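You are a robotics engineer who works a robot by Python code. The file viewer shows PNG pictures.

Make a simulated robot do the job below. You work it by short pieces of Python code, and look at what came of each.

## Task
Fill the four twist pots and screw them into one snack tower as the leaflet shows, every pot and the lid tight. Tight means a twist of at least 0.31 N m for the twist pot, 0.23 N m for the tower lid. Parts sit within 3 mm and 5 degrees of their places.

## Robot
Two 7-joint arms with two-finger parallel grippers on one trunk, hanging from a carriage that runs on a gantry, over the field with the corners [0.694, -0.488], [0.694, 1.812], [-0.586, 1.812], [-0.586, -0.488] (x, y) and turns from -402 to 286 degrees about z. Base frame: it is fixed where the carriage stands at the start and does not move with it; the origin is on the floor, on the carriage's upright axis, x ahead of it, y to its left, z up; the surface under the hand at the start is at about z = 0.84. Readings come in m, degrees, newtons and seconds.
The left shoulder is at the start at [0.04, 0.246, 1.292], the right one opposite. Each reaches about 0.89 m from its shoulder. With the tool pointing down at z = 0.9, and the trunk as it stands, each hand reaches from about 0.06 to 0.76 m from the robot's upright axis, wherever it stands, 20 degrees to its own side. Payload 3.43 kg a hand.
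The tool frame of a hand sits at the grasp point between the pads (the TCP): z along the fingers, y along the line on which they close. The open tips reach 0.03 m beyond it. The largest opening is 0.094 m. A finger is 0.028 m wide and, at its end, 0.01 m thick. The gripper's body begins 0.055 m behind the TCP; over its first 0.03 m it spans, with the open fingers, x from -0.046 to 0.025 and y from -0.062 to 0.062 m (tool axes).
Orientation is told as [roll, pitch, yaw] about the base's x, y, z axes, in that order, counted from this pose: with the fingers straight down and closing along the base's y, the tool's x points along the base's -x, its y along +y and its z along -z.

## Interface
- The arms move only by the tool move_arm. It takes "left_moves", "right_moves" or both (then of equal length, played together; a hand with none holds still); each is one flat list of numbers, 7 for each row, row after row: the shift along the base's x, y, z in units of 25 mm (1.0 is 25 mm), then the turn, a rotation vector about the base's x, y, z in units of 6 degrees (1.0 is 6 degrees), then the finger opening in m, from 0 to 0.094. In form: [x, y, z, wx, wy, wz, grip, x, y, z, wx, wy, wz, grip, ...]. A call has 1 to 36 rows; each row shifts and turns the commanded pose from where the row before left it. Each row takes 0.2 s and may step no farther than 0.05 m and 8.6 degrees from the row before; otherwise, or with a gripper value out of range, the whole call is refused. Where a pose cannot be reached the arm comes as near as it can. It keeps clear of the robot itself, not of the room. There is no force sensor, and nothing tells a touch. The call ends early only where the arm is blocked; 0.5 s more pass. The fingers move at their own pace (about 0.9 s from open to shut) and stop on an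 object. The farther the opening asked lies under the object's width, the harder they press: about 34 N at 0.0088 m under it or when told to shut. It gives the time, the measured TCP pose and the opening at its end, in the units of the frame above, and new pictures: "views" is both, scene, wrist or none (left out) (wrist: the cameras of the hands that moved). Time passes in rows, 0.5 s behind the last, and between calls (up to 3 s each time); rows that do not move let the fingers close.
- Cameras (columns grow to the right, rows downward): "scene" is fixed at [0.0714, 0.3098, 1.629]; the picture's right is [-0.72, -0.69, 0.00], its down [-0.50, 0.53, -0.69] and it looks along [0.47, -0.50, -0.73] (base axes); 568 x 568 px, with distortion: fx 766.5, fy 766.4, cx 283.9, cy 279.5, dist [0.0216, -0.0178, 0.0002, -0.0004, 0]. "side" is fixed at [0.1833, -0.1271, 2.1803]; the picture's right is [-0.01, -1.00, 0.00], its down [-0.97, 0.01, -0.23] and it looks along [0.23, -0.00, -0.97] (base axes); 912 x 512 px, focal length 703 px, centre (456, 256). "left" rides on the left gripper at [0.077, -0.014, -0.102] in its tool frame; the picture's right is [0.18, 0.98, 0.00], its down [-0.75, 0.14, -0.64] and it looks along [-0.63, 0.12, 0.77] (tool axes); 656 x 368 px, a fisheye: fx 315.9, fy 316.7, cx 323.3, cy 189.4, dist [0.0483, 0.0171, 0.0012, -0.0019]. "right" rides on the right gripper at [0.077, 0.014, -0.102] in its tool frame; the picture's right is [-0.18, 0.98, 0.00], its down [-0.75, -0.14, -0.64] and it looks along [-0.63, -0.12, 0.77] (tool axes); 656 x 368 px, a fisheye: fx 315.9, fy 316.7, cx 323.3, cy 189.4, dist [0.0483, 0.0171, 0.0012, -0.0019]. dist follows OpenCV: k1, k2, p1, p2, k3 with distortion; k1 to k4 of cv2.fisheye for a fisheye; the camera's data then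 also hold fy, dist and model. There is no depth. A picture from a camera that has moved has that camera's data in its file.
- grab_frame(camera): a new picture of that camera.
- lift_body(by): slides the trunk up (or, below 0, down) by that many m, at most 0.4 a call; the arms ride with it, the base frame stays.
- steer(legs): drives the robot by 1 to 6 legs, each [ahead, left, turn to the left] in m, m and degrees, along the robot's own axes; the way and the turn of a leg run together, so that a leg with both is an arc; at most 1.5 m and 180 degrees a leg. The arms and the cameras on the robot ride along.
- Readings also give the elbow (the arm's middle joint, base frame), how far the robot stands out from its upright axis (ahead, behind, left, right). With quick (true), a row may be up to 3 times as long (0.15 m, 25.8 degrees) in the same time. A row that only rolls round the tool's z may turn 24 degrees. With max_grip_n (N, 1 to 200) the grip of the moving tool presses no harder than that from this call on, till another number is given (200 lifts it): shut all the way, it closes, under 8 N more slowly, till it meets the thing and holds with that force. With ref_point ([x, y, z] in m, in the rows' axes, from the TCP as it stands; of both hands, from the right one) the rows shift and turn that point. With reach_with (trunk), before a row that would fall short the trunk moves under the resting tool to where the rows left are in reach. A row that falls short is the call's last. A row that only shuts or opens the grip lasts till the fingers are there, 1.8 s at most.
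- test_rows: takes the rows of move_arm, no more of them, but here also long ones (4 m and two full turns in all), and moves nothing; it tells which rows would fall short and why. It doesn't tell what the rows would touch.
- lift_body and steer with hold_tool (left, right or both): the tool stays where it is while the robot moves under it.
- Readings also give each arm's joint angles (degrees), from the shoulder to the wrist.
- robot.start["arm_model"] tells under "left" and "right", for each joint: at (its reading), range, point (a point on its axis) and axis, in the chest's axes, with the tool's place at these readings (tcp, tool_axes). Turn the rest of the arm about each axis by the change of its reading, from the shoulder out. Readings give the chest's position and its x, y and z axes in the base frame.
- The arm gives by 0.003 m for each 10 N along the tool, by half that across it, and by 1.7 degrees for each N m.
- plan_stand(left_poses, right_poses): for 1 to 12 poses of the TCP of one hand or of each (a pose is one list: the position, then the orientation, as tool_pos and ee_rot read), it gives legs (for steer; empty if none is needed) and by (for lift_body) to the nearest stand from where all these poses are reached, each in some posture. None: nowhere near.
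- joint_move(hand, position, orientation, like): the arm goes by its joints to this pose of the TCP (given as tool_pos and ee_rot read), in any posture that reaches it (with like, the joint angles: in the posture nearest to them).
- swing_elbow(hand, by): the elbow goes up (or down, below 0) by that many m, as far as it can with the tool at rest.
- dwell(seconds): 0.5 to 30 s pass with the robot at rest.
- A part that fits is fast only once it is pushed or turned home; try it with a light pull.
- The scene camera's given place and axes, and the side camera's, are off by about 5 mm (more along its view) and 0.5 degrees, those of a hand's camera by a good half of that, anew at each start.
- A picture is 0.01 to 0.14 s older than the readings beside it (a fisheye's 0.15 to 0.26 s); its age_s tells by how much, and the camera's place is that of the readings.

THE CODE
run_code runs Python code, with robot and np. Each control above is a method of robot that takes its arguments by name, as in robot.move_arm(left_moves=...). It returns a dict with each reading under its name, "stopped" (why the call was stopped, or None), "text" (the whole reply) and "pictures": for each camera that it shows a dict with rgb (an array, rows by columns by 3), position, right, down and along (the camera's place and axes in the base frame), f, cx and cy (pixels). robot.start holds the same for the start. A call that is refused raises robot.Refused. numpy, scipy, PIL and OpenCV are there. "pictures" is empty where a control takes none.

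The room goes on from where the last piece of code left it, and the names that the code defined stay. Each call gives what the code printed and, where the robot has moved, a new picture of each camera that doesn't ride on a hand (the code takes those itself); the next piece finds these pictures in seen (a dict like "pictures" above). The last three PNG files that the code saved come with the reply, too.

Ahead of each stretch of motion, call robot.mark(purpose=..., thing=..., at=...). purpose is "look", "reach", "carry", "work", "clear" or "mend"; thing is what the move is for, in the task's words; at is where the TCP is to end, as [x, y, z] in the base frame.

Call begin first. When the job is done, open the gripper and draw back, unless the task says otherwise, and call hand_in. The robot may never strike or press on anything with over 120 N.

Request:
begin()

```text
The code runs in /workdir/runs/start0.
time: 0.0
left_tool_pos: [0.6115, 0.1941, 1.1997]
left_ee_rot: [-0.1, 0.0, 0.0]
left_opening: 0.0938
left_joint angles: [121.7, 13.5, -125.0, 60.5, -83.6, 39.5, 129.5]
left_elbow: [0.3363, 0.3034, 1.4535]
right_tool_pos: [0.4286, -0.318, 1.1504]
right_ee_rot: [0.0, 0.0, 0.0]
right_opening: 0.0942
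right_joint angles: [-31.4, 134.1, 34.7, 117.5, -66.7, 29.3, 148.6]
right_elbow: [0.1931, -0.4771, 1.4912]
trunk travel left (down, up): [-0.525, 0.256]
robot x, y, heading: [0.0011, -0.0001, 0.1]
stands out: [0.666, 0.094, 0.385, 0.561]
chest position: [-0.0002, 0.0004, 1.293]
chest axes: [[1.0, 0.0, 0.0], [0.0, 1.0, 0.0], [0.0, 0.0, 1.0]]
at 0 s; pictures: scene, side
```

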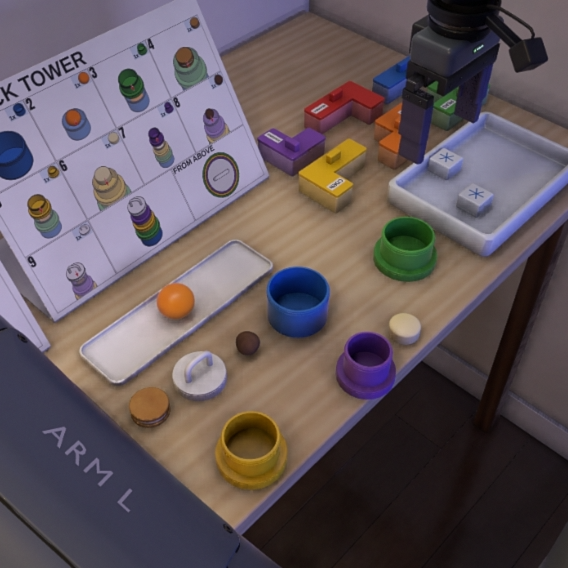

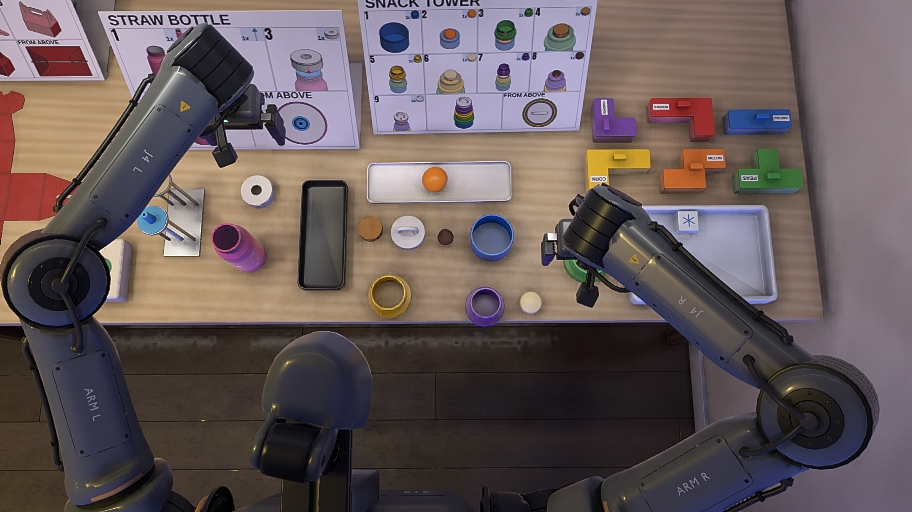

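```python
from PIL import Image
import cv2
print(robot.start.keys())
for k,v in robot.start.items():
    if k not in('pictures','text'): print(k,v)
P=robot.start['pictures']
for k,p in P.items():
    print(k,{a:b for a,b in p.items() if a!='rgb'})
def crop(p,box,s,name):
    im=Image.fromarray(p['rgb']).crop(box); im=im.resize((im.width*s,im.height*s),Image.LANCZOS); im.save(name)
crop(P['scene'],(0,0,290,330),4,'a.png')
crop(P['side'],(345,0,605,140),5,'b.png')
crop(P['side'],(345,140,625,340),5,'c.png')
```

```text
dict_keys(['stopped', 'text', 'time', 'left_tool_pos', 'left_ee_rot', 'left_opening', 'left_joint angles', 'left_elbow', 'right_tool_pos', 'right_ee_rot', 'right_opening', 'right_joint angles', 'right_elbow', 'trunk travel left (down, up)', 'robot x, y, heading', 'stands out', 'chest position', 'chest axes', 'pictures', 'arm_model'])
stopped None
time 0.0
left_tool_pos [0.6115, 0.1941, 1.1997]
left_ee_rot [-0.1, 0.0, 0.0]
left_opening 0.0938
left_joint angles [121.7, 13.5, -125.0, 60.5, -83.6, 39.5, 129.5]
left_elbow [0.3363, 0.3034, 1.4535]
right_tool_pos [0.4286, -0.318, 1.1504]
right_ee_rot [0.0, 0.0, 0.0]
right_opening 0.0942
right_joint angles [-31.4, 134.1, 34.7, 117.5, -66.7, 29.3, 148.6]
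right_elbow [0.1931, -0.4771, 1.4912]
trunk travel left (down, up) [-0.525, 0.256]
robot x, y, heading [0.0011, -0.0001, 0.1]
stands out [0.666, 0.094, 0.385, 0.561]
chest position [-0.0002, 0.0004, 1.293]
chest axes [[1.0, 0.0, 0.0], [0.0, 1.0, 0.0], [0.0, 0.0, 1.0]]
arm_model {'left': {'at': [121.73, 13.53, -125.01, 60.49, -83.65, 39.46, 129.48], 'range': [[-66.0, 170.0], [-23.0, 147.0], [-147.0, 147.0], [2.0, 144.0], [-84.0, 84.0], [-115.0, 115.0], [-172.0, 172.0]], 'point': [[0.04, 0.1732, 0.0], [0.04, 0.2462, 0.0], [0.124, 0.27, 0.052], [0.3347, 0.3005, 0.1611], [0.5798, 0.1557, 0.157], [0.6114, 0.194, 0.0966], [0.6114, 0.194, 0.0416]], 'axis': [[0.0, -1.0, 0.0], [-0.5259, 0.0, 0.8505], [-0.8269, -0.234, -0.5113], [0.3166, 0.5578, -0.7672], [-0.4907, -0.5959, -0.6357], [-0.7718, 0.6359, -0.0003], [-0.0004, 0.0, 1.0]], 'slides': [False, False, False, False, False, False, False], 'tcp': [0.6115, 0.194, -0.0934], 'tool_axes': [[-1.0, 0.0001, -0.0004], [0.0001, 1.0, 0.0], [0.0004, 0.0, -1.0]]}, 'right': {'at': [-31.44, 134.14, 34.67, 117.45, -66.66, 29.34, 148.63], 'range': [[-66.0, 170.0], [-23.0, 147.0], [-147.0, 147.0], [2.0, 144.0], [-84.0, 84.0], [-115.0, 115.0], [-172.0, 172.0]], 'point': [[0.04, -0.1732, 0.0], [0.04, -0.2462, 0.0], [0.0769, -0.3191, 0.0604], [0.1917, -0.4769, 0.1988], [0.3972, -0.298, 0.1163], [0.4299, -0.318, 0.0482], [0.4299, -0.318, -0.0068]], 'axis': [[0.0, -1.0, 0.0], [-0.8532, 0.0, 0.5215], [0.3632, -0.7177, 0.5942], [-0.1775, 0.5727, 0.8003], [0.744, -0.4542, 0.4901], [0.5212, 0.8535, -0.0002], [0.0, -0.0002, -1.0]], 'slides': [False, False, False, False, False, False, False], 'tcp': [0.4299, -0.318, -0.1418], 'tool_axes': [[-1.0, 0.0007, 0.0], [0.0007, 1.0, -0.0002], [0.0, -0.0002, -1.0]]}}
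scene {'position': array([0.0714, 0.3098, 1.629 ]), 'right': array([-0.7248, -0.689 ,  0.    ]), 'down': array([-0.5012,  0.5273, -0.6861]), 'along': array([ 0.4727, -0.4973, -0.7275]), 'f': 766.5, 'cx': 283.9, 'cy': 279.5, 'fy': 766.4, 'dist': array([ 0.0216, -0.0178,  0.0002, -0.0004,  0.    ]), 'model': 'radial', 'age_s': 0.104}
right {'position': array([ 0.3527, -0.3033,  1.2517]), 'right': array([ 1.859e-01,  9.826e-01, -5.000e-04]), 'down': array([ 0.7531, -0.1421,  0.6423]), 'along': array([ 0.631 , -0.1198, -0.7664]), 'f': 315.9, 'cx': 323.3, 'cy': 189.4, 'fy': 316.7, 'dist': array([ 0.0483,  0.0171,  0.0012, -0.0019]), 'model': 'fisheye', 'age_s': 0.209}
left {'position': array([0.5353, 0.1794, 1.3002]), 'right': array([-0.1837,  0.983 , -0.    ]), 'down': array([0.7535, 0.1408, 0.6421]), 'along': array([ 0.6312,  0.1179, -0.7666]), 'f': 315.9, 'cx': 323.3, 'cy': 189.4, 'fy': 316.7, 'dist': array([ 0.0483,  0.0171,  0.0012, -0.0019]), 'model': 'fisheye', 'age_s': 0.17}
side {'position': array([ 0.1833, -0.1271,  2.1803]), 'right': array([-0.0057, -1.    ,  0.    ]), 'down': array([-0.9739,  0.0056, -0.2268]), 'along': array([ 0.2268, -0.0013, -0.974 ]), 'f': 703.4, 'cx': 456.0, 'cy': 256.0, 'age_s': 0.111}
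at 0 s; pictures: a.png, b.png, c.png
```

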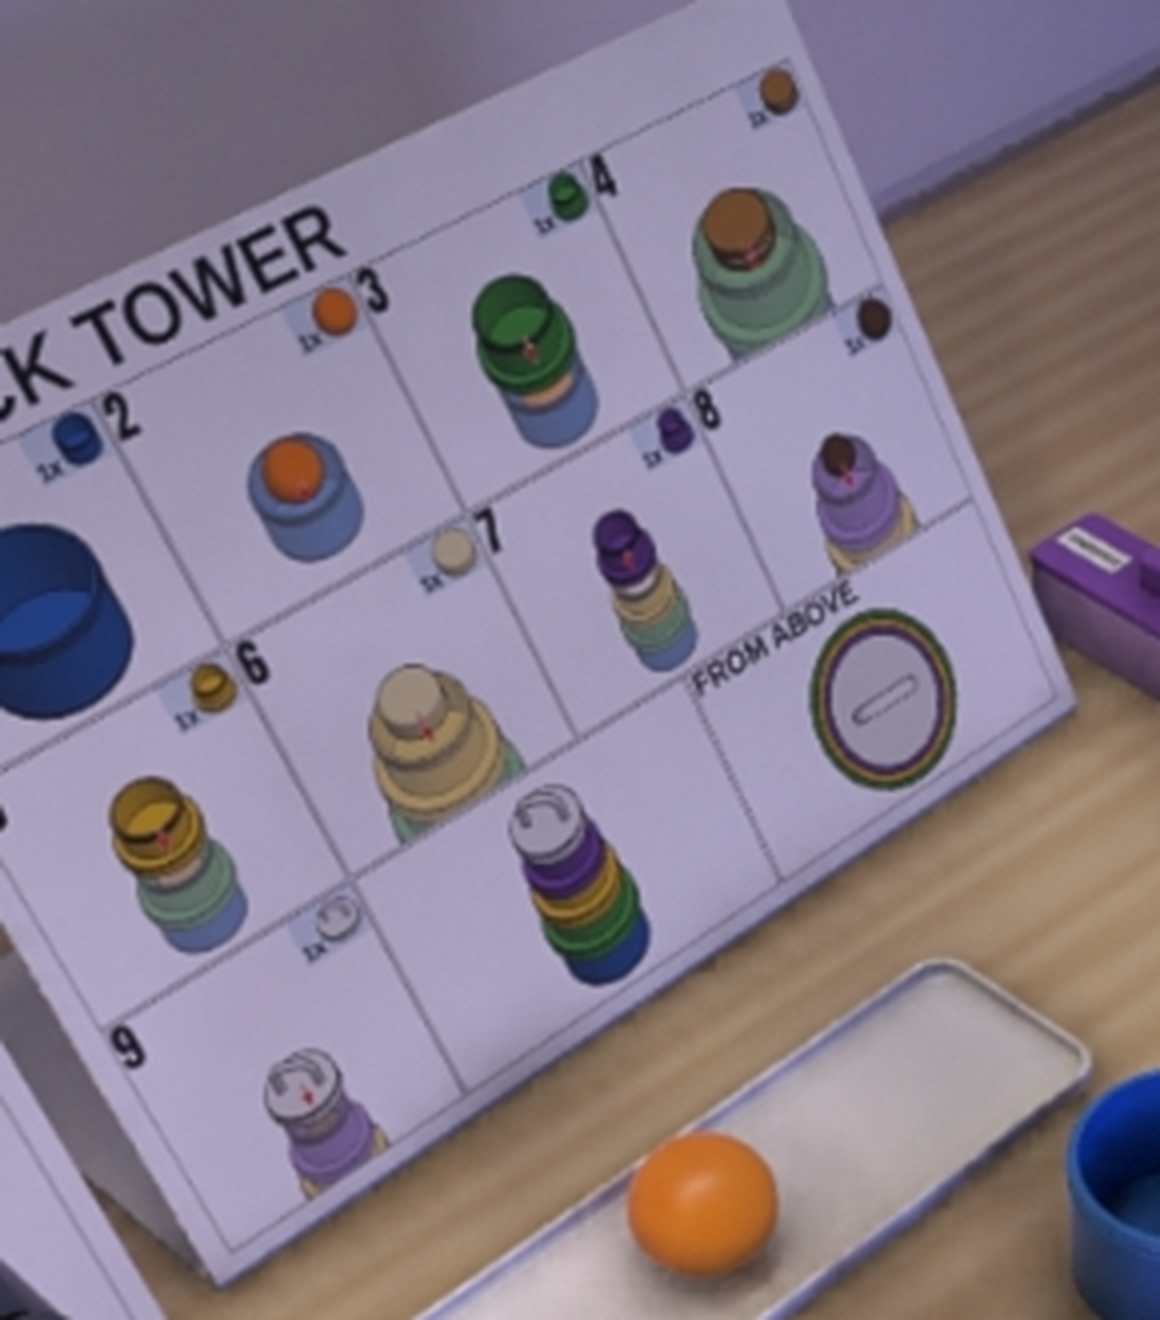

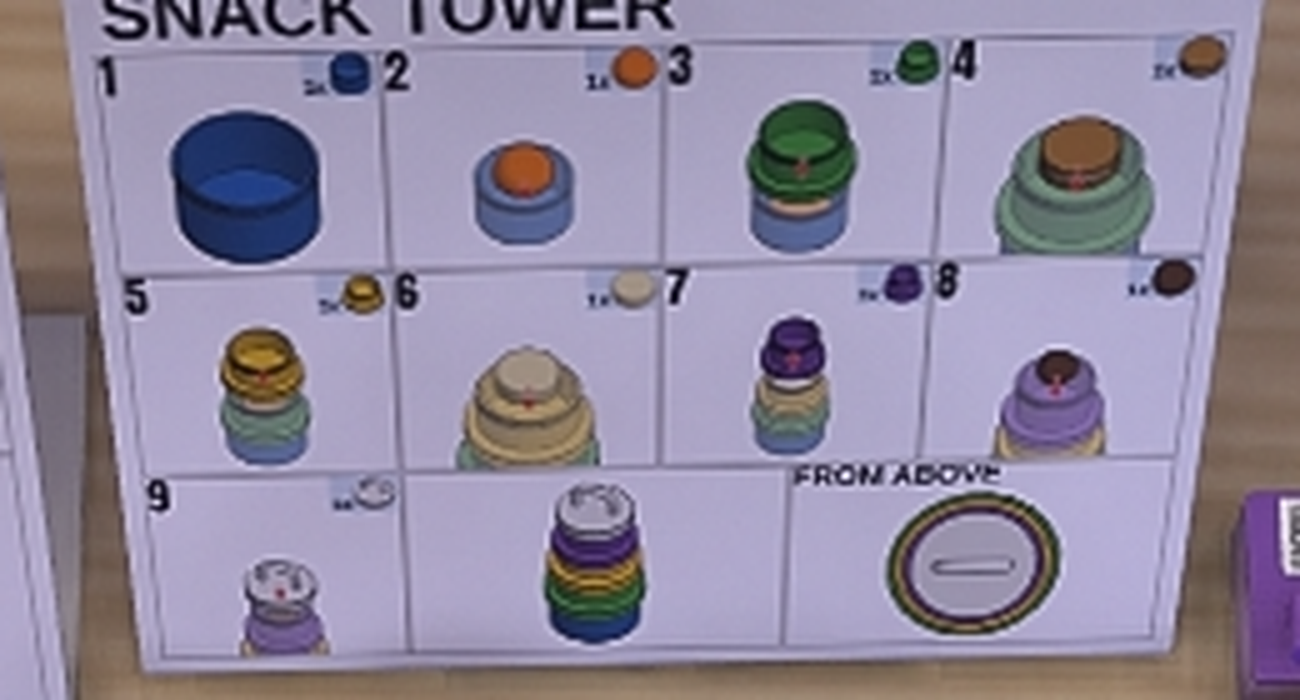

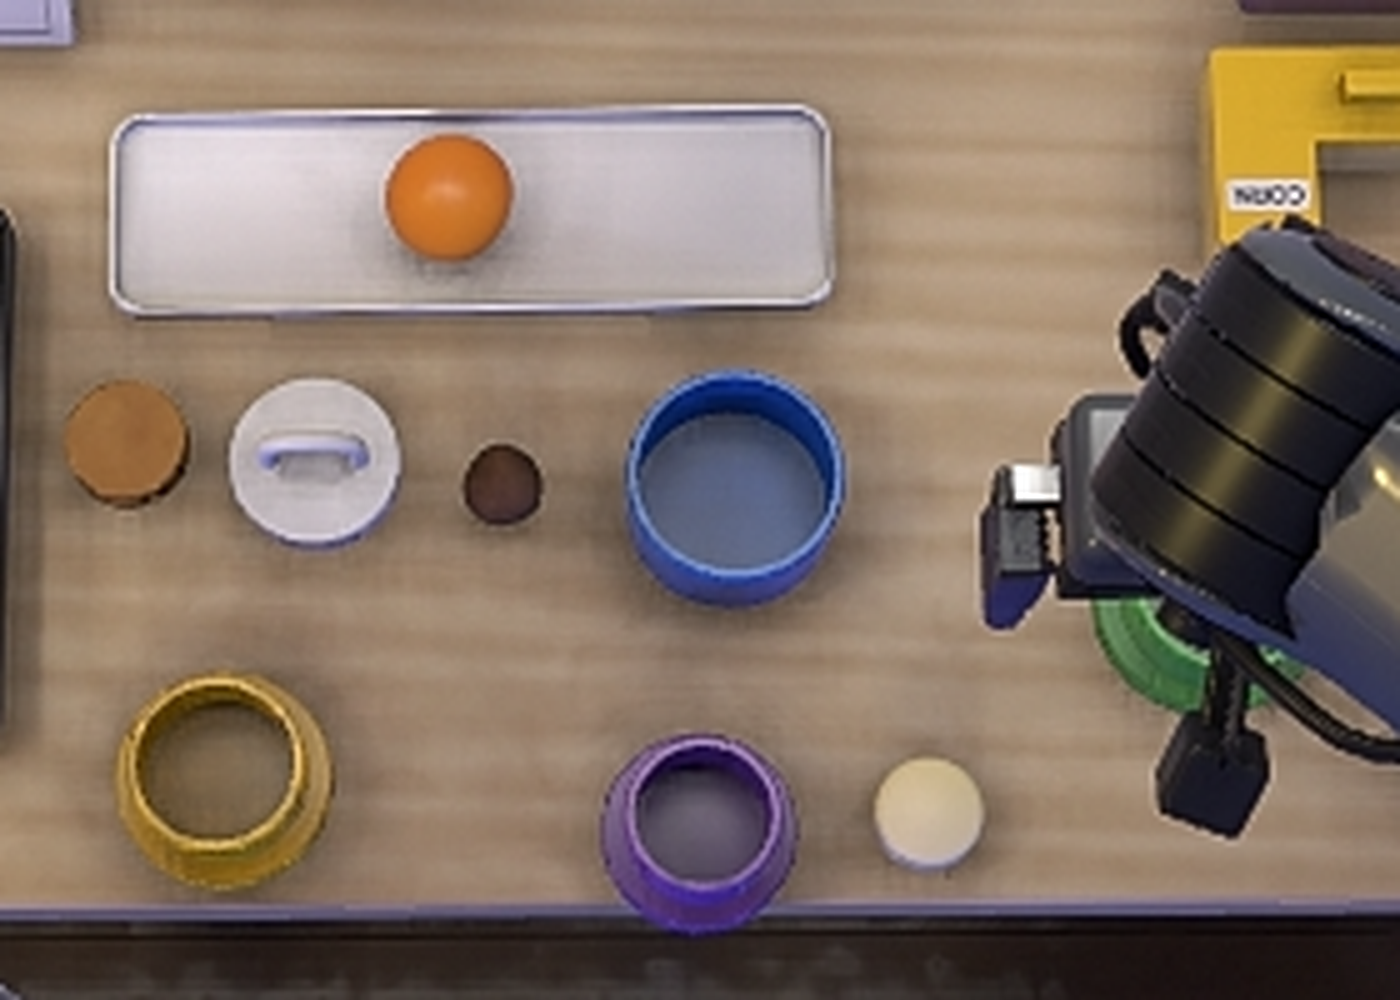

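```python
crop(P['scene'],(110,200,450,500),4,'a.png')
crop(P['right'],(0,0,656,368),2,'b.png')
crop(P['left'],(0,0,656,368),2,'c.png')
```

```text
at 0 s; pictures: a.png, b.png, c.png
```

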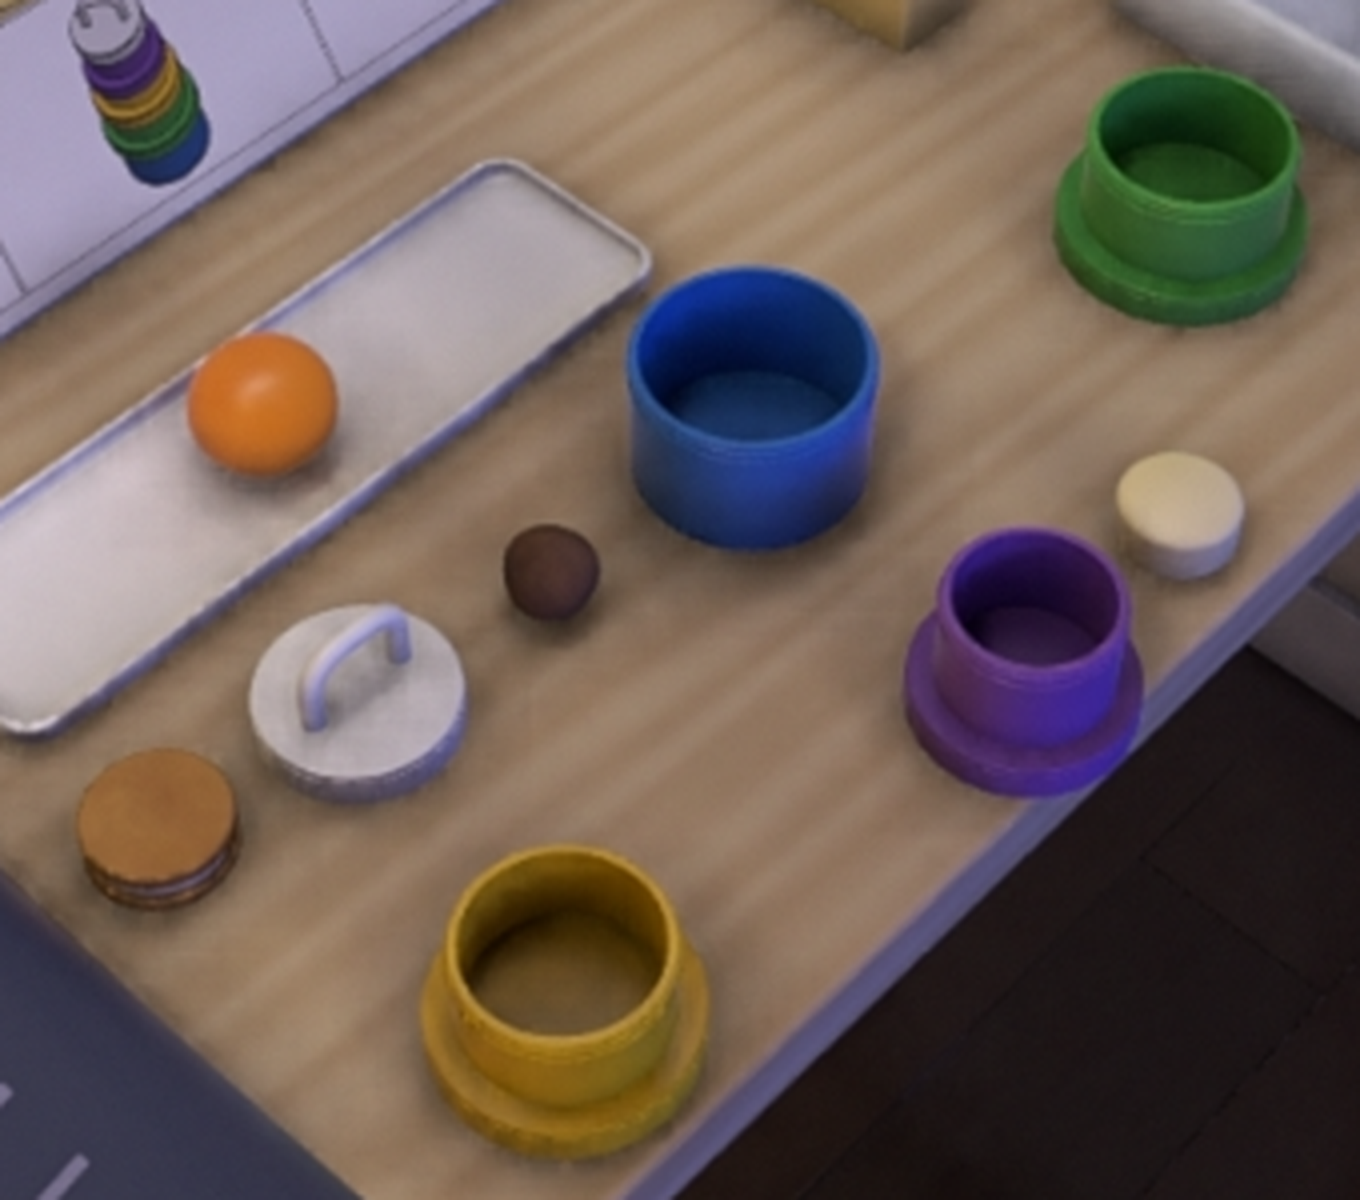

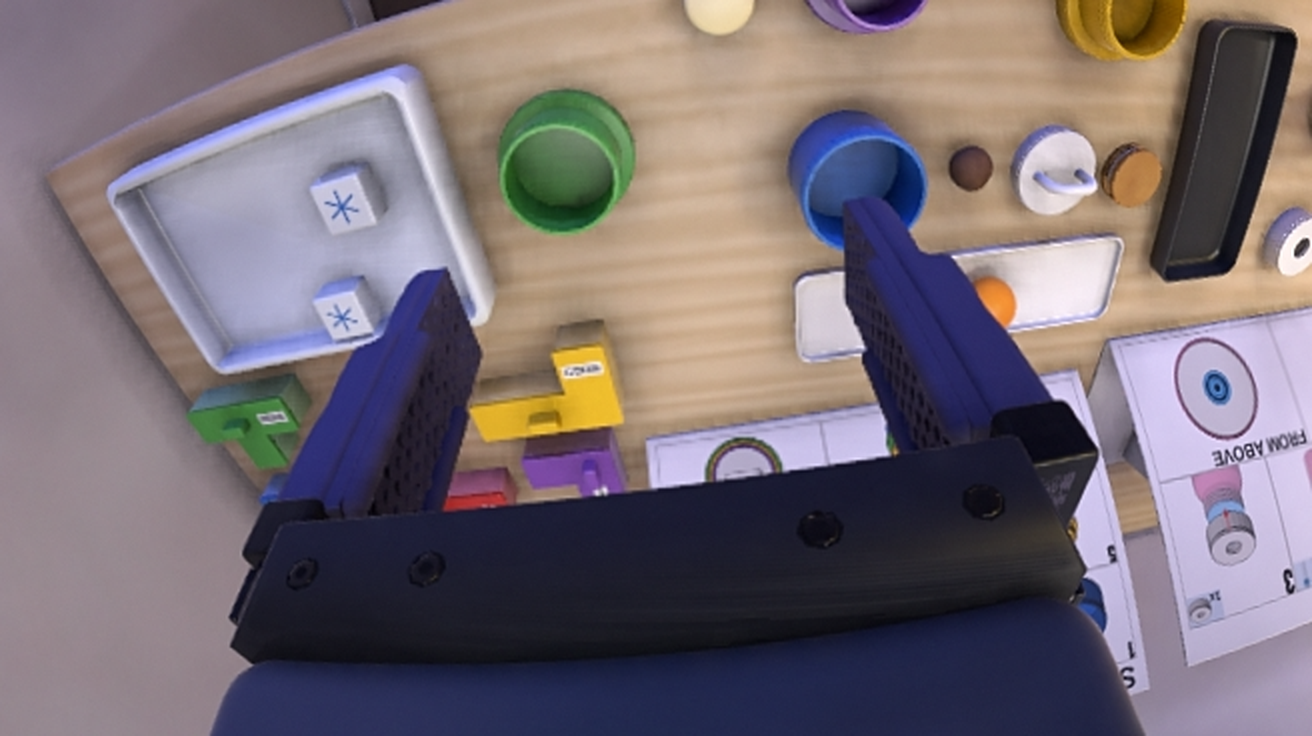

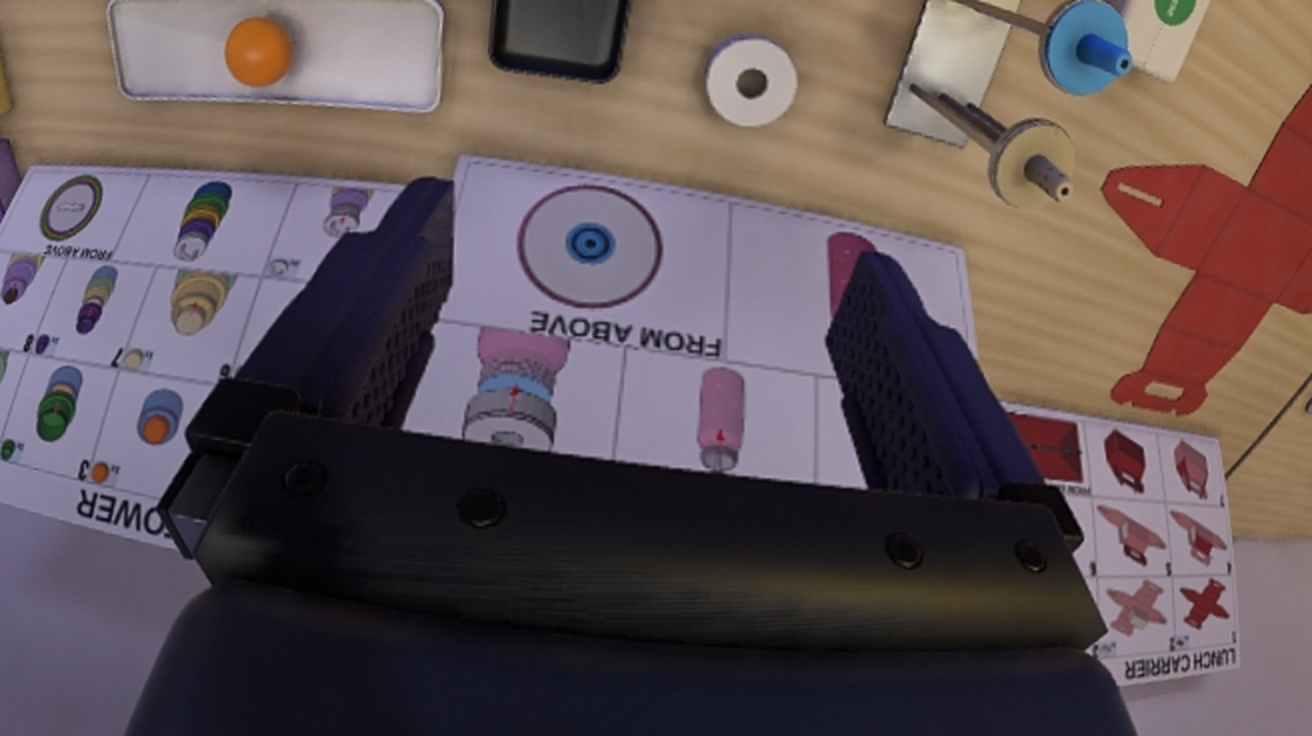

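```python
from scipy.spatial.transform import Rotation as Rot
from scipy.optimize import least_squares
def proj(p,X):
    X=np.atleast_2d(np.array(X,float))-p['position']
    x=X@p['right'];y=X@p['down'];z=X@p['along']
    m=p.get('model');fy=p.get('fy',p['f'])
    if m=='fisheye':
        r=np.hypot(x,y);th=np.arctan2(r,z);k=p['dist']
        td=th*(1+k[0]*th**2+k[1]*th**4+k[2]*th**6+k[3]*th**8)
        a=x/np.maximum(r,1e-9)*td;b=y/np.maximum(r,1e-9)*td
    else:
        a=x/z;b=y/z
        if m=='radial':
            k1,k2,p1,p2,k3=p['dist'];r2=a*a+b*b;q=1+k1*r2+k2*r2**2+k3*r2**3
            a,b=a*q+2*p1*a*b+p2*(r2+2*a*a),b*q+p1*(r2+2*b*b)+2*p2*a*b
    return np.stack([p['f']*a+p['cx'],fy*b+p['cy']],1)
def ray(p,u,v):
    fy=p.get('fy',p['f']);a=(u-p['cx'])/p['f'];b=(v-p['cy'])/fy;m=p.get('model')
    if m=='fisheye':
        td=np.hypot(a,b);th=td;k=p['dist']
        for i in range(20): th=td/(1+k[0]*th**2+k[1]*th**4+k[2]*th**6+k[3]*th**8)
        d=np.array([a/td*np.sin(th),b/td*np.sin(th),np.cos(th)])
    else:
        if m=='radial':
            a,b=cv2.undistortPoints(np.array([[[a,b]]],float),np.eye(3),p['dist'])[0,0]
        d=np.array([a,b,1.])
    w=d[0]*p['right']+d[1]*p['down']+d[2]*p['along']
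    return w/np.linalg.norm(w)
def onz(p,u,v,z):
    d=ray(p,u,v);return p['position']+d*(z-p['position'][2])/d[2]
def tri(obs):
    A=np.zeros((3,3));b=np.zeros(3)
    for p,u,v in obs:
        d=ray(p,u,v);M=np.eye(3)-np.outer(d,d);A+=M;b+=M@p['position']
    X=np.linalg.solve(A,b)
    return X,[np.round(proj(p,X)[0]-[u,v],1) for p,u,v in obs]
np.set_printoptions(precision=4,suppress=True,linewidth=150)
sc=lambda u,v:(P['scene'],110+u/4-.5,200+v/4-.5)
sd=lambda u,v:(P['side'],345+u/5-.5,140+v/5-.5)
rt=lambda u,v:(P['right'],u/2-.5,v/2-.5)
lf=lambda u,v:(P['left'],u/2-.5,v/2-.5)
print('orange',tri([sc(263,403),sd(449,197)]),tri([sc(263,403),sd(449,197),lf(258,51)]))
print('choc',tri([sc(551,572),sd(503,485)]),tri([sc(551,572),sd(503,485),rt(971,168)]))
print('blue rim',tri([sc(754,358),sd(736,474)]))
print('yellow rim',tri([sc(563,945),sd(217,766)]))
print('purple rim',tri([sc(1034,600),sd(704,812)]))
print('green rim',tri([sc(1194,138),rt(561,178)]))
print('biscuit top',tri([sc(157,815),sd(126,439)]),tri([sc(157,815),sd(126,439),rt(1137,177)]))
print('cheese top',tri([sc(1180,499),sd(929,808)]))
print('lid top',tri([sc(358,692),sd(314,458)]))
```

```text
orange (array([ 0.6473, -0.0864,  0.8629]), [array([0.7, 0.2]), array([-0.3, -0.4])]) (array([ 0.6453, -0.0858,  0.8647]), [array([1.2, 0.4]), array([-0.6,  0.3]), array([-0.3,  1.3])])
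choc (array([ 0.5323, -0.1074,  0.8527]), [array([0.6, 0.2]), array([-0.2, -0.3])]) (array([ 0.5324, -0.1073,  0.8533]), [array([ 0.4, -0.1]), array([-0.3, -0.5]), array([-0.1, -0.4])])
blue rim (array([ 0.5264, -0.1966,  0.889 ]), [array([0.4, 0.1]), array([-0.1, -0.3])])
yellow rim (array([ 0.4168, -0.0004,  0.8823]), [array([1. , 0.3]), array([-0.3, -0.5])])
purple rim (array([ 0.3968, -0.1826,  0.8878]), [array([0.4, 0.1]), array([-0.1, -0.2])])
green rim (array([ 0.4868, -0.3824,  0.8863]), [array([0.7, 0.4]), array([0.3, 0.7])])
biscuit top (array([0.5516, 0.0401, 0.8531]), [array([0.6, 0.2]), array([-0.2, -0.3])]) (array([0.551 , 0.0403, 0.8542]), [array([0.7, 0. ]), array([-0.4, -0.2]), array([-0.1,  0.1])])
cheese top (array([ 0.4031, -0.2698,  0.8553]), [array([0.3, 0.1]), array([-0.1, -0.2])])
lid top (array([ 0.5441, -0.0336,  0.8498]), [array([0.3, 0.1]), array([-0.1, -0.1])])
at 0 s; pictures: none, as the robot has not moved
```

```python
from PIL import ImageDraw
from scipy.ndimage import map_coordinates, gaussian_filter
def circ(c,r,n=72,a0=0,a1=360):
    t=np.radians(np.linspace(a0,a1,n));return np.array(c)+r*np.stack([np.cos(t),np.sin(t),0*t],1)
def over(p,box,s,circs,name=None,pts=()):
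    im=Image.fromarray(p['rgb']).crop(box); im=im.resize((im.width*s,im.height*s),Image.BICUBIC);d=ImageDraw.Draw(im)
    for c,r in circs:
        uv=(proj(p,circ(c,r,90))-box[:2]+.5)*s
        for q in uv: d.ellipse([q[0]-1,q[1]-1,q[0]+1,q[1]+1],fill=(255,0,0))
    for X in pts:
        q=(proj(p,X)[0]-box[:2]+.5)*s; d.line([q[0]-6,q[1],q[0]+6,q[1]],fill=(0,255,0));d.line([q[0],q[1]-6,q[0],q[1]+6],fill=(0,255,0))
    if name: im.save(name)
    return im
def around(p,X,w,h=None):
    u,v=proj(p,X)[0];h=h or w;return (int(u-w),int(v-h),int(u+w),int(v+h))
def tile(ims,name,cols=None):
    cols=cols or len(ims);w=max(i.width for i in ims);h=max(i.height for i in ims);rows=-(-len(ims)//cols)
    o=Image.new('RGB',(w*cols,h*rows))
    for k,i in enumerate(ims): o.paste(i,((k%cols)*w,(k//cols)*h))
    o.save(name)
T=0.838
M={'blue':[((.5264,-.1966,.889),.0405),((.5264,-.1966,T),.0405)],
'green':[((.4868,-.3824,.8863),.0365),((.4868,-.3824,T),.044),((.4868,-.3824,T+.014),.044)],
'yellow':[((.4168,-.0004,.8823),.0325),((.4168,-.0004,T),.040),((.4168,-.0004,T+.014),.040)],
'purple':[((.3968,-.1826,.8878),.0285),((.3968,-.1826,T),.036),((.3968,-.1826,T+.014),.036)],
'lid':[((.5441,-.0336,.8498),.032),((.5441,-.0336,T),.032)],
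'bis':[((.5516,.0401,.8531),.023),((.5516,.0401,T),.023)],
'cheese':[((.4031,-.2698,.8553),.02),((.4031,-.2698,T),.02)]}
tile([over(P['scene'],around(P['scene'],np.array(c[0][0])-[0,0,.015],48),6,c) for c in M.values()],'a.png',3)
tile([over(P['side'],around(P['side'],np.array(c[0][0])-[0,0,.015],32),8,c) for c in M.values()],'b.png',3)
```

```text
at 0 s; pictures: a.png, b.png
```

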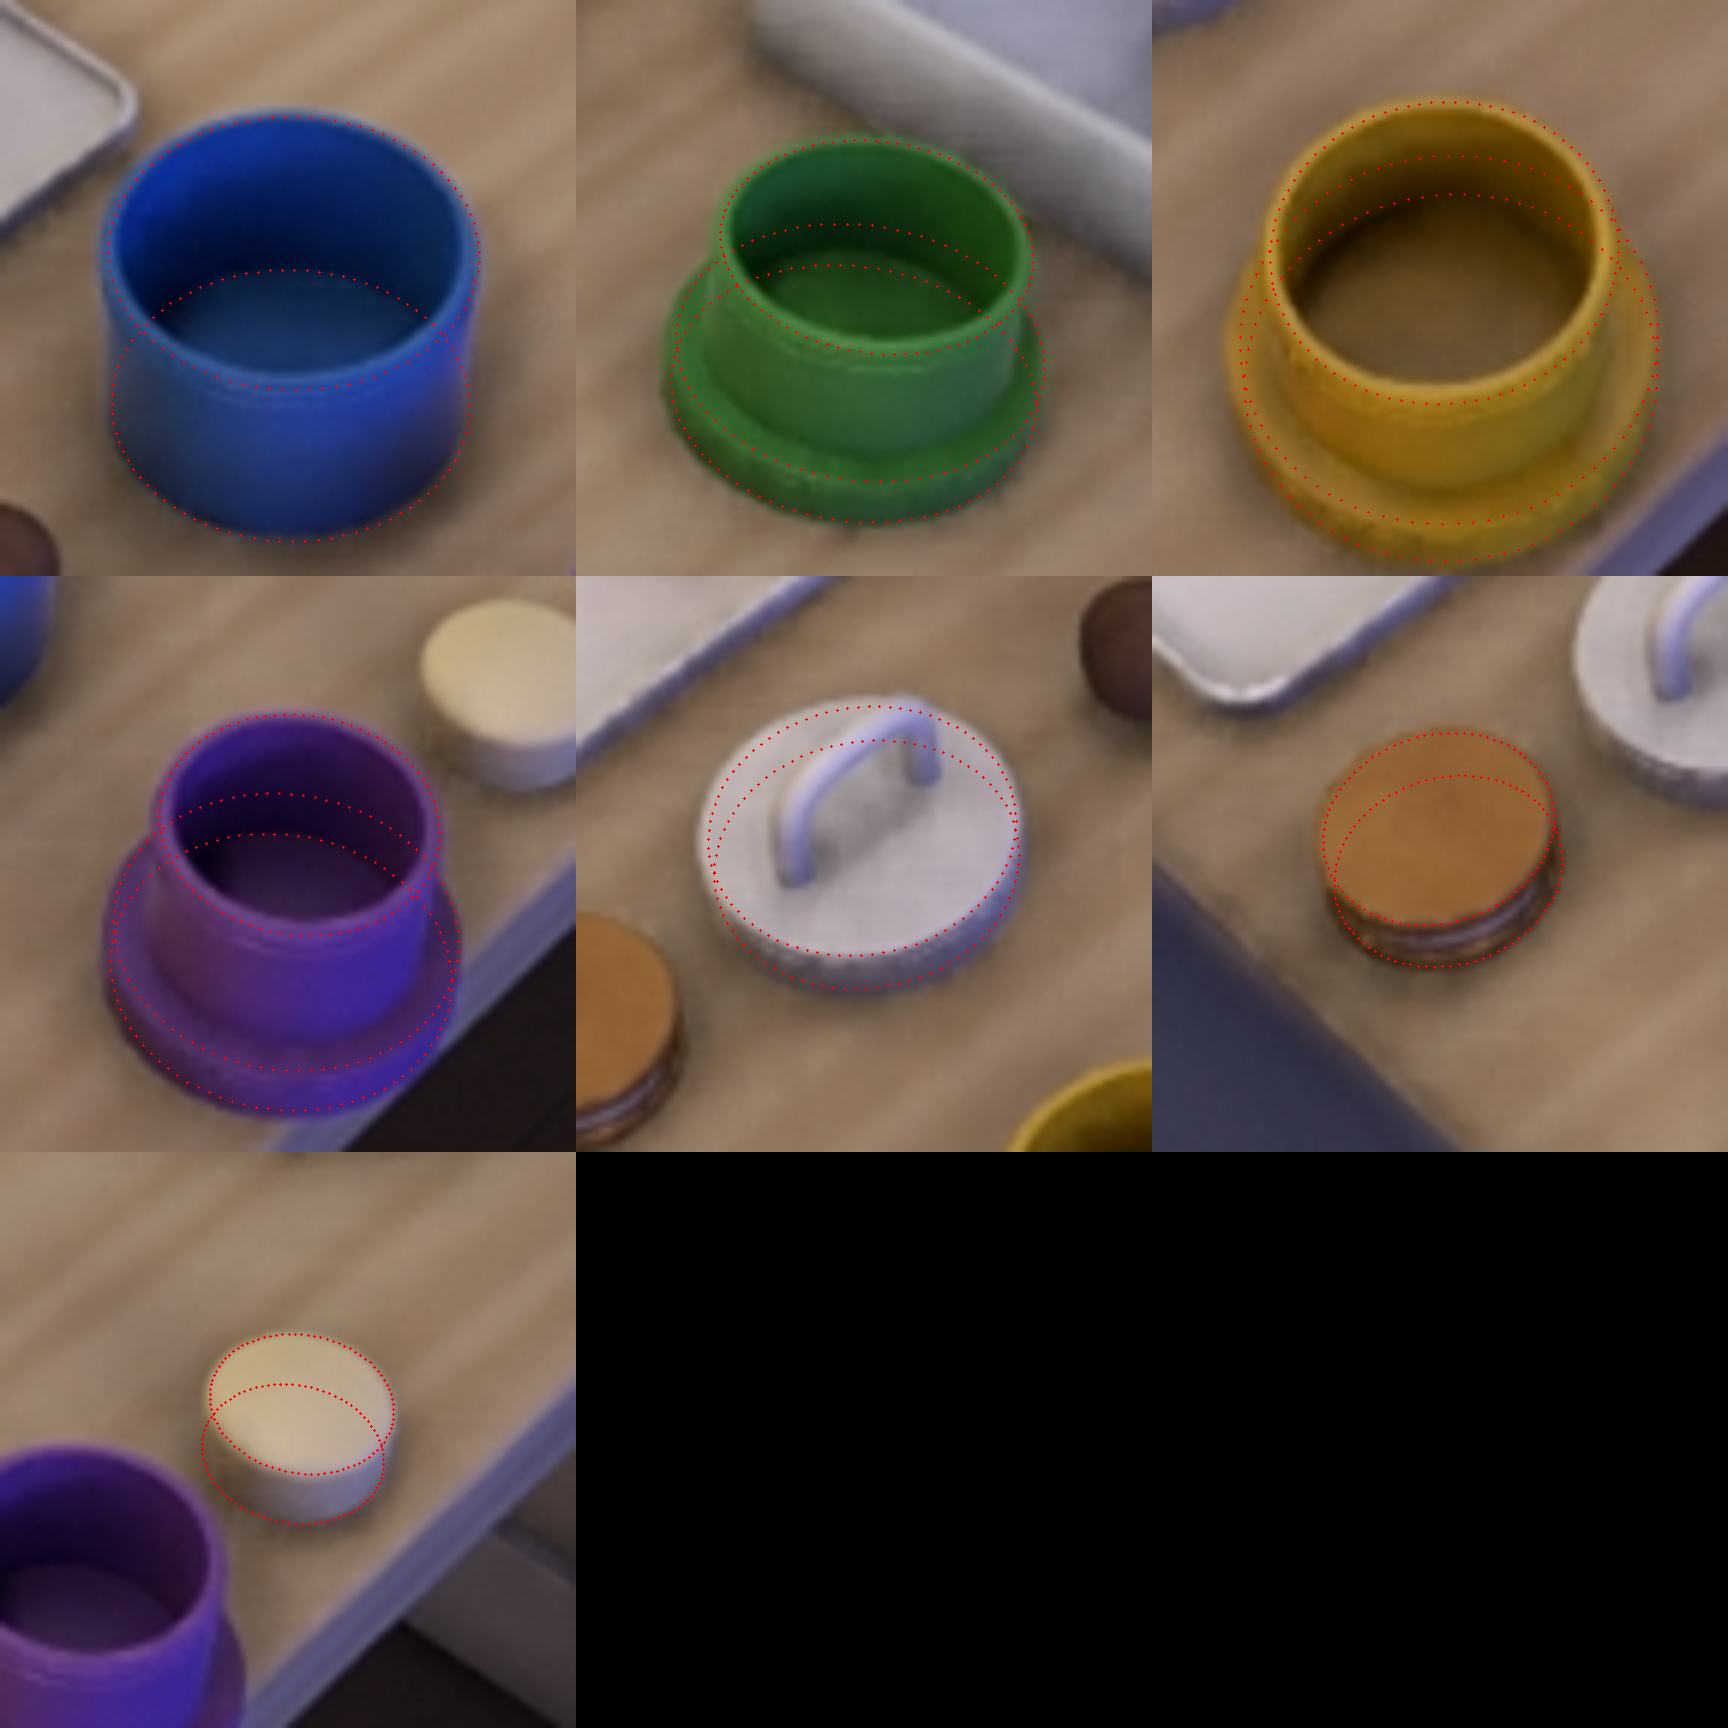

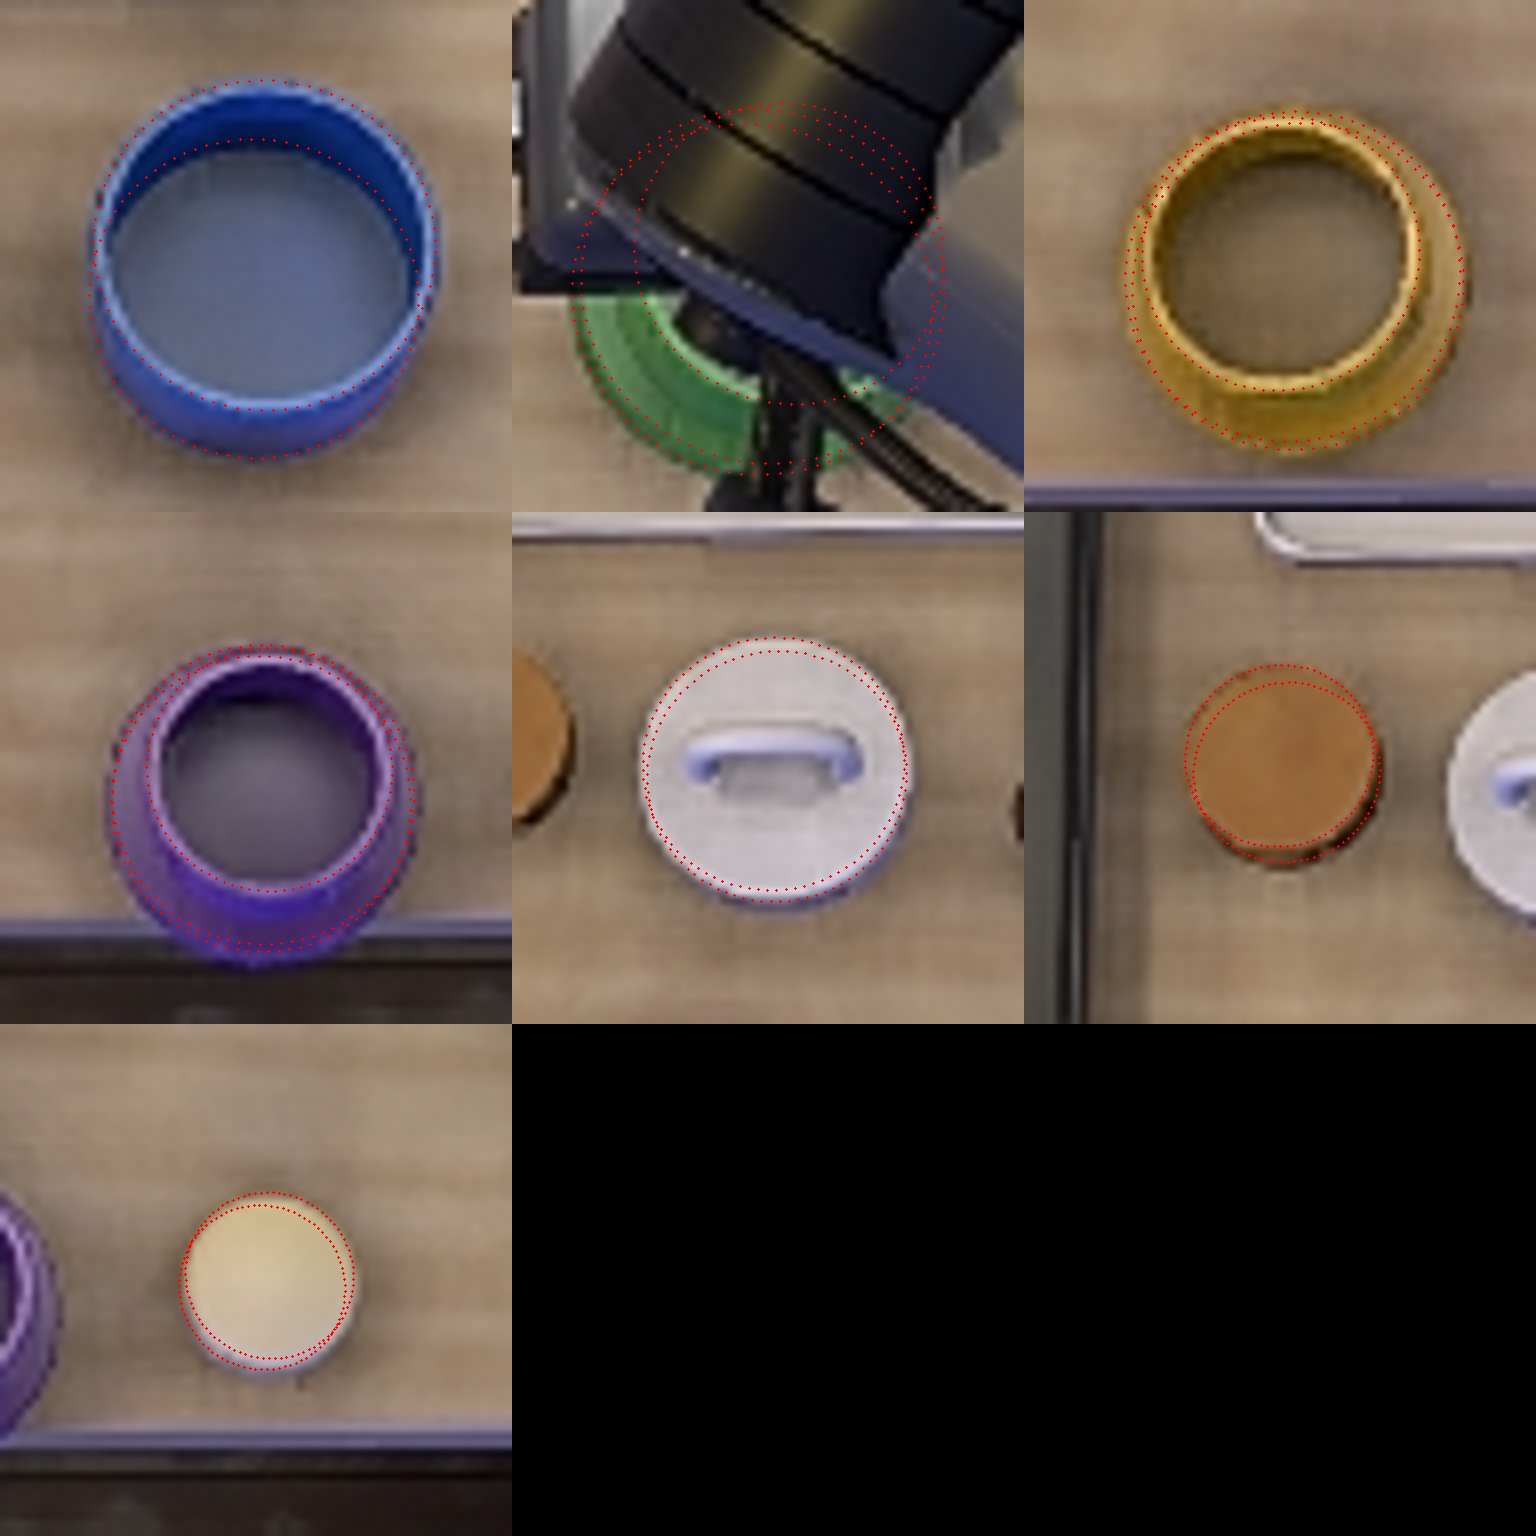

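```python
AM=robot.start['arm_model']
R0=np.diag([-1.,1,-1])
def rpy2R(rpy): return Rot.from_euler('xyz',rpy,degrees=True).as_matrix()@R0
def R2rpy(R): return Rot.from_matrix(R@R0.T).as_euler('xyz',degrees=True)
def Rz(a): return Rot.from_euler('z',a,degrees=True).as_matrix()
def Ry(a): return Rot.from_euler('y',a,degrees=True).as_matrix()
def rod(a,t):
    K=np.array([[0,-a[2],a[1]],[a[2],0,-a[0]],[-a[1],a[0],0]]);return np.eye(3)+np.sin(t)*K+(1-np.cos(t))*K@K
AX={h:np.array(AM[h]['axis'])/np.linalg.norm(AM[h]['axis'],axis=1)[:,None] for h in AM}
PT={h:np.array(AM[h]['point']) for h in AM}
def fk(h,q,stand=(0,0,0,1.293)):
    m=AM[h];R=np.eye(3);t=np.zeros(3);pts=[]
    for i in range(7):
        pts.append(R@PT[h][i]+t)
        Ri=rod(AX[h][i],np.radians(q[i]-m['at'][i]));ti=PT[h][i]-Ri@PT[h][i]
        t=R@ti+t;R=R@Ri
    p=R@np.array(m['tcp'])+t;Rt=R@np.array(m['tool_axes']).T
    B=Rz(stand[2]);o=np.array([stand[0],stand[1],stand[3]])
    return B@p+o,B@Rt,np.array(pts)@B.T+o
def ik(h,p,R,q0,stand,w=0.002):
    rg=np.array(AM[h]['range']);mid=rg.mean(1);half=(rg[:,1]-rg[:,0])/2
    def f(q):
        pp,RR,_=fk(h,q,stand)
        return np.r_[(pp-p),0.2*Rot.from_matrix(RR@R.T).as_rotvec(),w*(((q-mid)/half)**3)[:6]]
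    s=least_squares(f,np.clip(q0,rg[:,0]+.1,rg[:,1]-.1),bounds=(rg[:,0],rg[:,1]),x_scale=50,max_nfev=60)
    return s.x,np.linalg.norm(s.fun[:6])
def Rdown(yaw): return Rz(yaw)@R0
def Rhold(tilt,az=0): # fingers point along azimuth az, tilt below level, camera up
    return Rz(az)@Ry(-(90-tilt))@Rz(180)@R0
print(Rhold(0))
qL=np.array(robot.start['left_joint angles']);qR=np.array(robot.start['right_joint angles'])
for n,(u,v,z) in dict(e1=(350,322,.838),e2=(600,319.5,.838),tray1=(631,304,.86),tray2=(631,207,.86),leaf=(580,131,.838),blk=(348,290,.85)).items(): print(n,onz(P['side'],u,v,z))
print(onz(P['scene'],240,528,.838),onz(P['scene'],440,330,.838))
Lp={'orange':((.646,-.086,.878),0),'blue':((.526,-.197,.91),0),'green':((.487,-.382,.89),0),'tw1':((.418,-.37,.93),0),'tw4':((.418,-.37,1.09),0),'bis':((.551,.04,.87),-60),'yel':((.417,0,.89),0),'lid':((.544,-.034,.87),-90),'cheese':((.403,-.27,.87),-60)}
Rp={'blue':((.526,-.197,.875),Rhold(65)),'edge':((.412,-.37,.872),Rhold(65)),'h30':((.405,-.37,.866),Rhold(30)),'hold':((.403,-.37,.86),Rhold(0))}
for stand in [(0,-.3,0,1.293),(0,-.25,0,1.2),(0,-.25,-15,1.25),(-.05,-.25,0,1.2)]:
    print('stand',stand)
    q=qL
    for n,(p,y) in Lp.items():
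        q,e=ik('left',np.array(p),Rdown(y-30),q,stand);print(' L',n,q.round(0),round(e,4),fk('left',q,stand)[2][3].round(2))
    q=qR.copy();q[6]-=180
    for n,(p,R) in Rp.items():
        q,e=ik('right',np.array(p),R,q,stand);print(' R',n,q.round(0),round(e,4),fk('right',q,stand)[2][3].round(2))
```

```text
[[ 0. -0.  1.]
 [-0. -1.  0.]
 [ 1. -0. -0.]]
e1 [0.3671 0.0751 0.838 ]
e2 [ 0.3692 -0.4045  0.838 ]
tray1 [ 0.3954 -0.4603  0.86  ]
tray2 [ 0.5873 -0.4722  0.86  ]
leaf [ 0.7567 -0.3838  0.838 ]
blk [0.4272 0.0789 0.85  ]
[0.3646 0.0704 0.838 ] [ 0.3705 -0.3073  0.838 ]
stand (0, -0.3, 0, 1.293)
 L orange [  84.    8. -121.   35.  -65.   21.   93.] 0.0 [ 0.38 -0.03  1.24]
 L blue [  93.   16. -118.   82.  -64.    7.  126.] 0.0 [0.37 0.01 1.3 ]
 L green [  87.  -11. -115.   63.  -67.    8.  136.] 0.0 [ 0.37 -0.14  1.26]
 L tw1 [  96.   -5. -116.   87.  -64.    7.  153.] 0.0 [ 0.37 -0.11  1.32]
 L tw4 [ 121.   -4. -114.   96.  -61.   28.  160.] 0.0 [ 0.33 -0.1   1.46]
 L bis [  85.   41. -111.   73.  -65.    3.   33.] 0.0 [0.31 0.15 1.26]
 L yel [  88.   55. -113.  109.  -67.   -9.  113.] 0.0 [0.26 0.21 1.27]
 L lid [  86.   35. -113.   77.  -64.    2.   14.] 0.0 [0.33 0.12 1.26]
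 L cheese [  88.   11. -117.   98.  -63.   -5.   87.] 0.0 [ 0.38 -0.02  1.27]
 R blue [-66. 147.  44. 121. -18. -15. -20.] 0.2402 [ 0.32 -0.71  1.39]
 R edge [-66. 147.  33. 129. -22. -26. -18.] 0.1136 [ 0.32 -0.72  1.39]
 R h30 [-66. 147.  24. 136.  -1. -51. -38.] 0.1497 [ 0.32 -0.72  1.39]
 R hold [-66. 147.  23. 138.   8. -62. -51.] 0.2096 [ 0.32 -0.72  1.38]
stand (0, -0.25, 0, 1.2)
 L orange [  96.    7. -125.   48.  -67.   27.  104.] 0.0 [0.38 0.01 1.22]
 L blue [ 107.    9. -121.   85.  -64.   19.  135.] 0.0 [0.37 0.02 1.28]
 L green [ 101.  -19. -118.   62.  -66.   23.  143.] 0.0001 [ 0.35 -0.14  1.24]
 L tw1 [ 110.  -12. -114.   85.  -63.   22.  158.] 0.0 [ 0.35 -0.1   1.3 ]
 L tw4 [ 133.  -11. -113.   85.  -61.   44.  160.] 0.0 [ 0.29 -0.1   1.41]
 L bis [ 101.   38. -121.   84.  -67.   11.   46.] 0.0 [0.32 0.18 1.24]
 L yel [ 108.   48. -122.  118.  -68.    2.  128.] 0.0 [0.28 0.23 1.26]
 L lid [ 101.   30. -121.   87.  -66.   11.   26.] 0.0 [0.34 0.14 1.24]
 L cheese [ 103.    3. -117.  101.  -62.    8.   97.] 0.0 [ 0.37 -0.01  1.26]
 R blue [-66. 147.  51. 120. -28. -15. -17.] 0.1605 [ 0.32 -0.66  1.3 ]
 R edge [-66. 147.  46. 132. -46. -27.  -4.] 0.0387 [ 0.32 -0.66  1.3 ]
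 R h30 [-66. 147.  25. 141.  -2. -68. -38.] 0.0686 [ 0.32 -0.67  1.29]
 R hold [-66. 147.  29. 143.  -6. -81. -37.] 0.1355 [ 0.32 -0.67  1.29]
stand (0, -0.25, -15, 1.25)
 L orange [  93.   36. -117.   70.  -67.   11.  110.] 0.0 [0.43 0.07 1.25]
 L blue [ 101.   31. -120.   98.  -65.    6.  141.] 0.0 [0.43 0.05 1.29]
 L green [  96.    2. -118.   78.  -64.   11.  152.] 0.0 [ 0.43 -0.12  1.27]
 L tw1 [ 104.    4. -118.   97.  -62.   11.  167.] 0.0 [ 0.42 -0.11  1.32]
 L tw4 [ 127.    6. -116.  102.  -61.   32.  170.] 0.0 [ 0.37 -0.09  1.44]
 L bis [  91.   64. -112.   95.  -69.   -2.   46.] 0.0 [0.35 0.21 1.24]
 L yel [  92.   73. -112.  126.  -73.  -11.  126.] 0.0 [0.31 0.25 1.24]
 L lid [  93.   55. -115.   98.  -68.   -2.   27.] 0.0 [0.38 0.17 1.25]
 L cheese [  96.   20. -119.  110.  -63.   -4.  103.] 0.0 [ 0.44 -0.02  1.27]
 R blue [-66. 147.  50. 124. -18. -13. -31.] 0.2645 [ 0.2  -0.73  1.35]
 R edge [-66. 147.  41. 128. -23. -21. -30.] 0.1169 [ 0.2  -0.73  1.35]
 R h30 [-66. 147.  31. 135.   1. -45. -51.] 0.1359 [ 0.2  -0.74  1.34]
 R hold [-66. 147.  26. 136.  18. -51. -69.] 0.1913 [ 0.2  -0.74  1.34]
stand (-0.05, -0.25, 0, 1.2)
 L orange [  91.   -6. -147.   23.  -58.   51.  105.] 0.0065 [ 0.33 -0.05  1.18]
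 L blue [ 104.    4. -122.   69.  -65.   24.  126.] 0.0 [ 0.32 -0.01  1.27]
 L green [  95.  -23. -118.   42.  -72.   25.  128.] 0.0046 [ 0.29 -0.16  1.21]
 L tw1 [ 108.  -15. -117.   73.  -65.   26.  149.] 0.0 [ 0.3  -0.12  1.29]
 L tw4 [ 131.  -15. -119.   74.  -61.   49.  151.] 0.0 [ 0.24 -0.12  1.4 ]
 L bis [  99.   30. -121.   68.  -67.   17.   40.] 0.0 [0.3  0.14 1.23]
 L yel [ 107.   43. -122.  107.  -67.    6.  122.] 0.0 [0.25 0.21 1.26]
 L lid [  99.   23. -121.   71.  -66.   17.   19.] 0.0 [0.31 0.11 1.24]
 L cheese [ 102.    2. -118.   91.  -63.   12.   89.] 0.0 [ 0.32 -0.02  1.26]
 R blue [-66. 147.  51. 115. -26. -13. -20.] 0.1729 [ 0.27 -0.66  1.3 ]
 R edge [-66. 147.  46. 125. -43. -23. -10.] 0.0412 [ 0.27 -0.66  1.3 ]
 R h30 [-66. 147.  28. 134.  -6. -62. -36.] 0.0658 [ 0.27 -0.67  1.29]
 R hold [-66. 147.  28. 137.   2. -76. -45.] 0.1299 [ 0.27 -0.67  1.29]
at 0 s; pictures: none, as the robot has not moved
```

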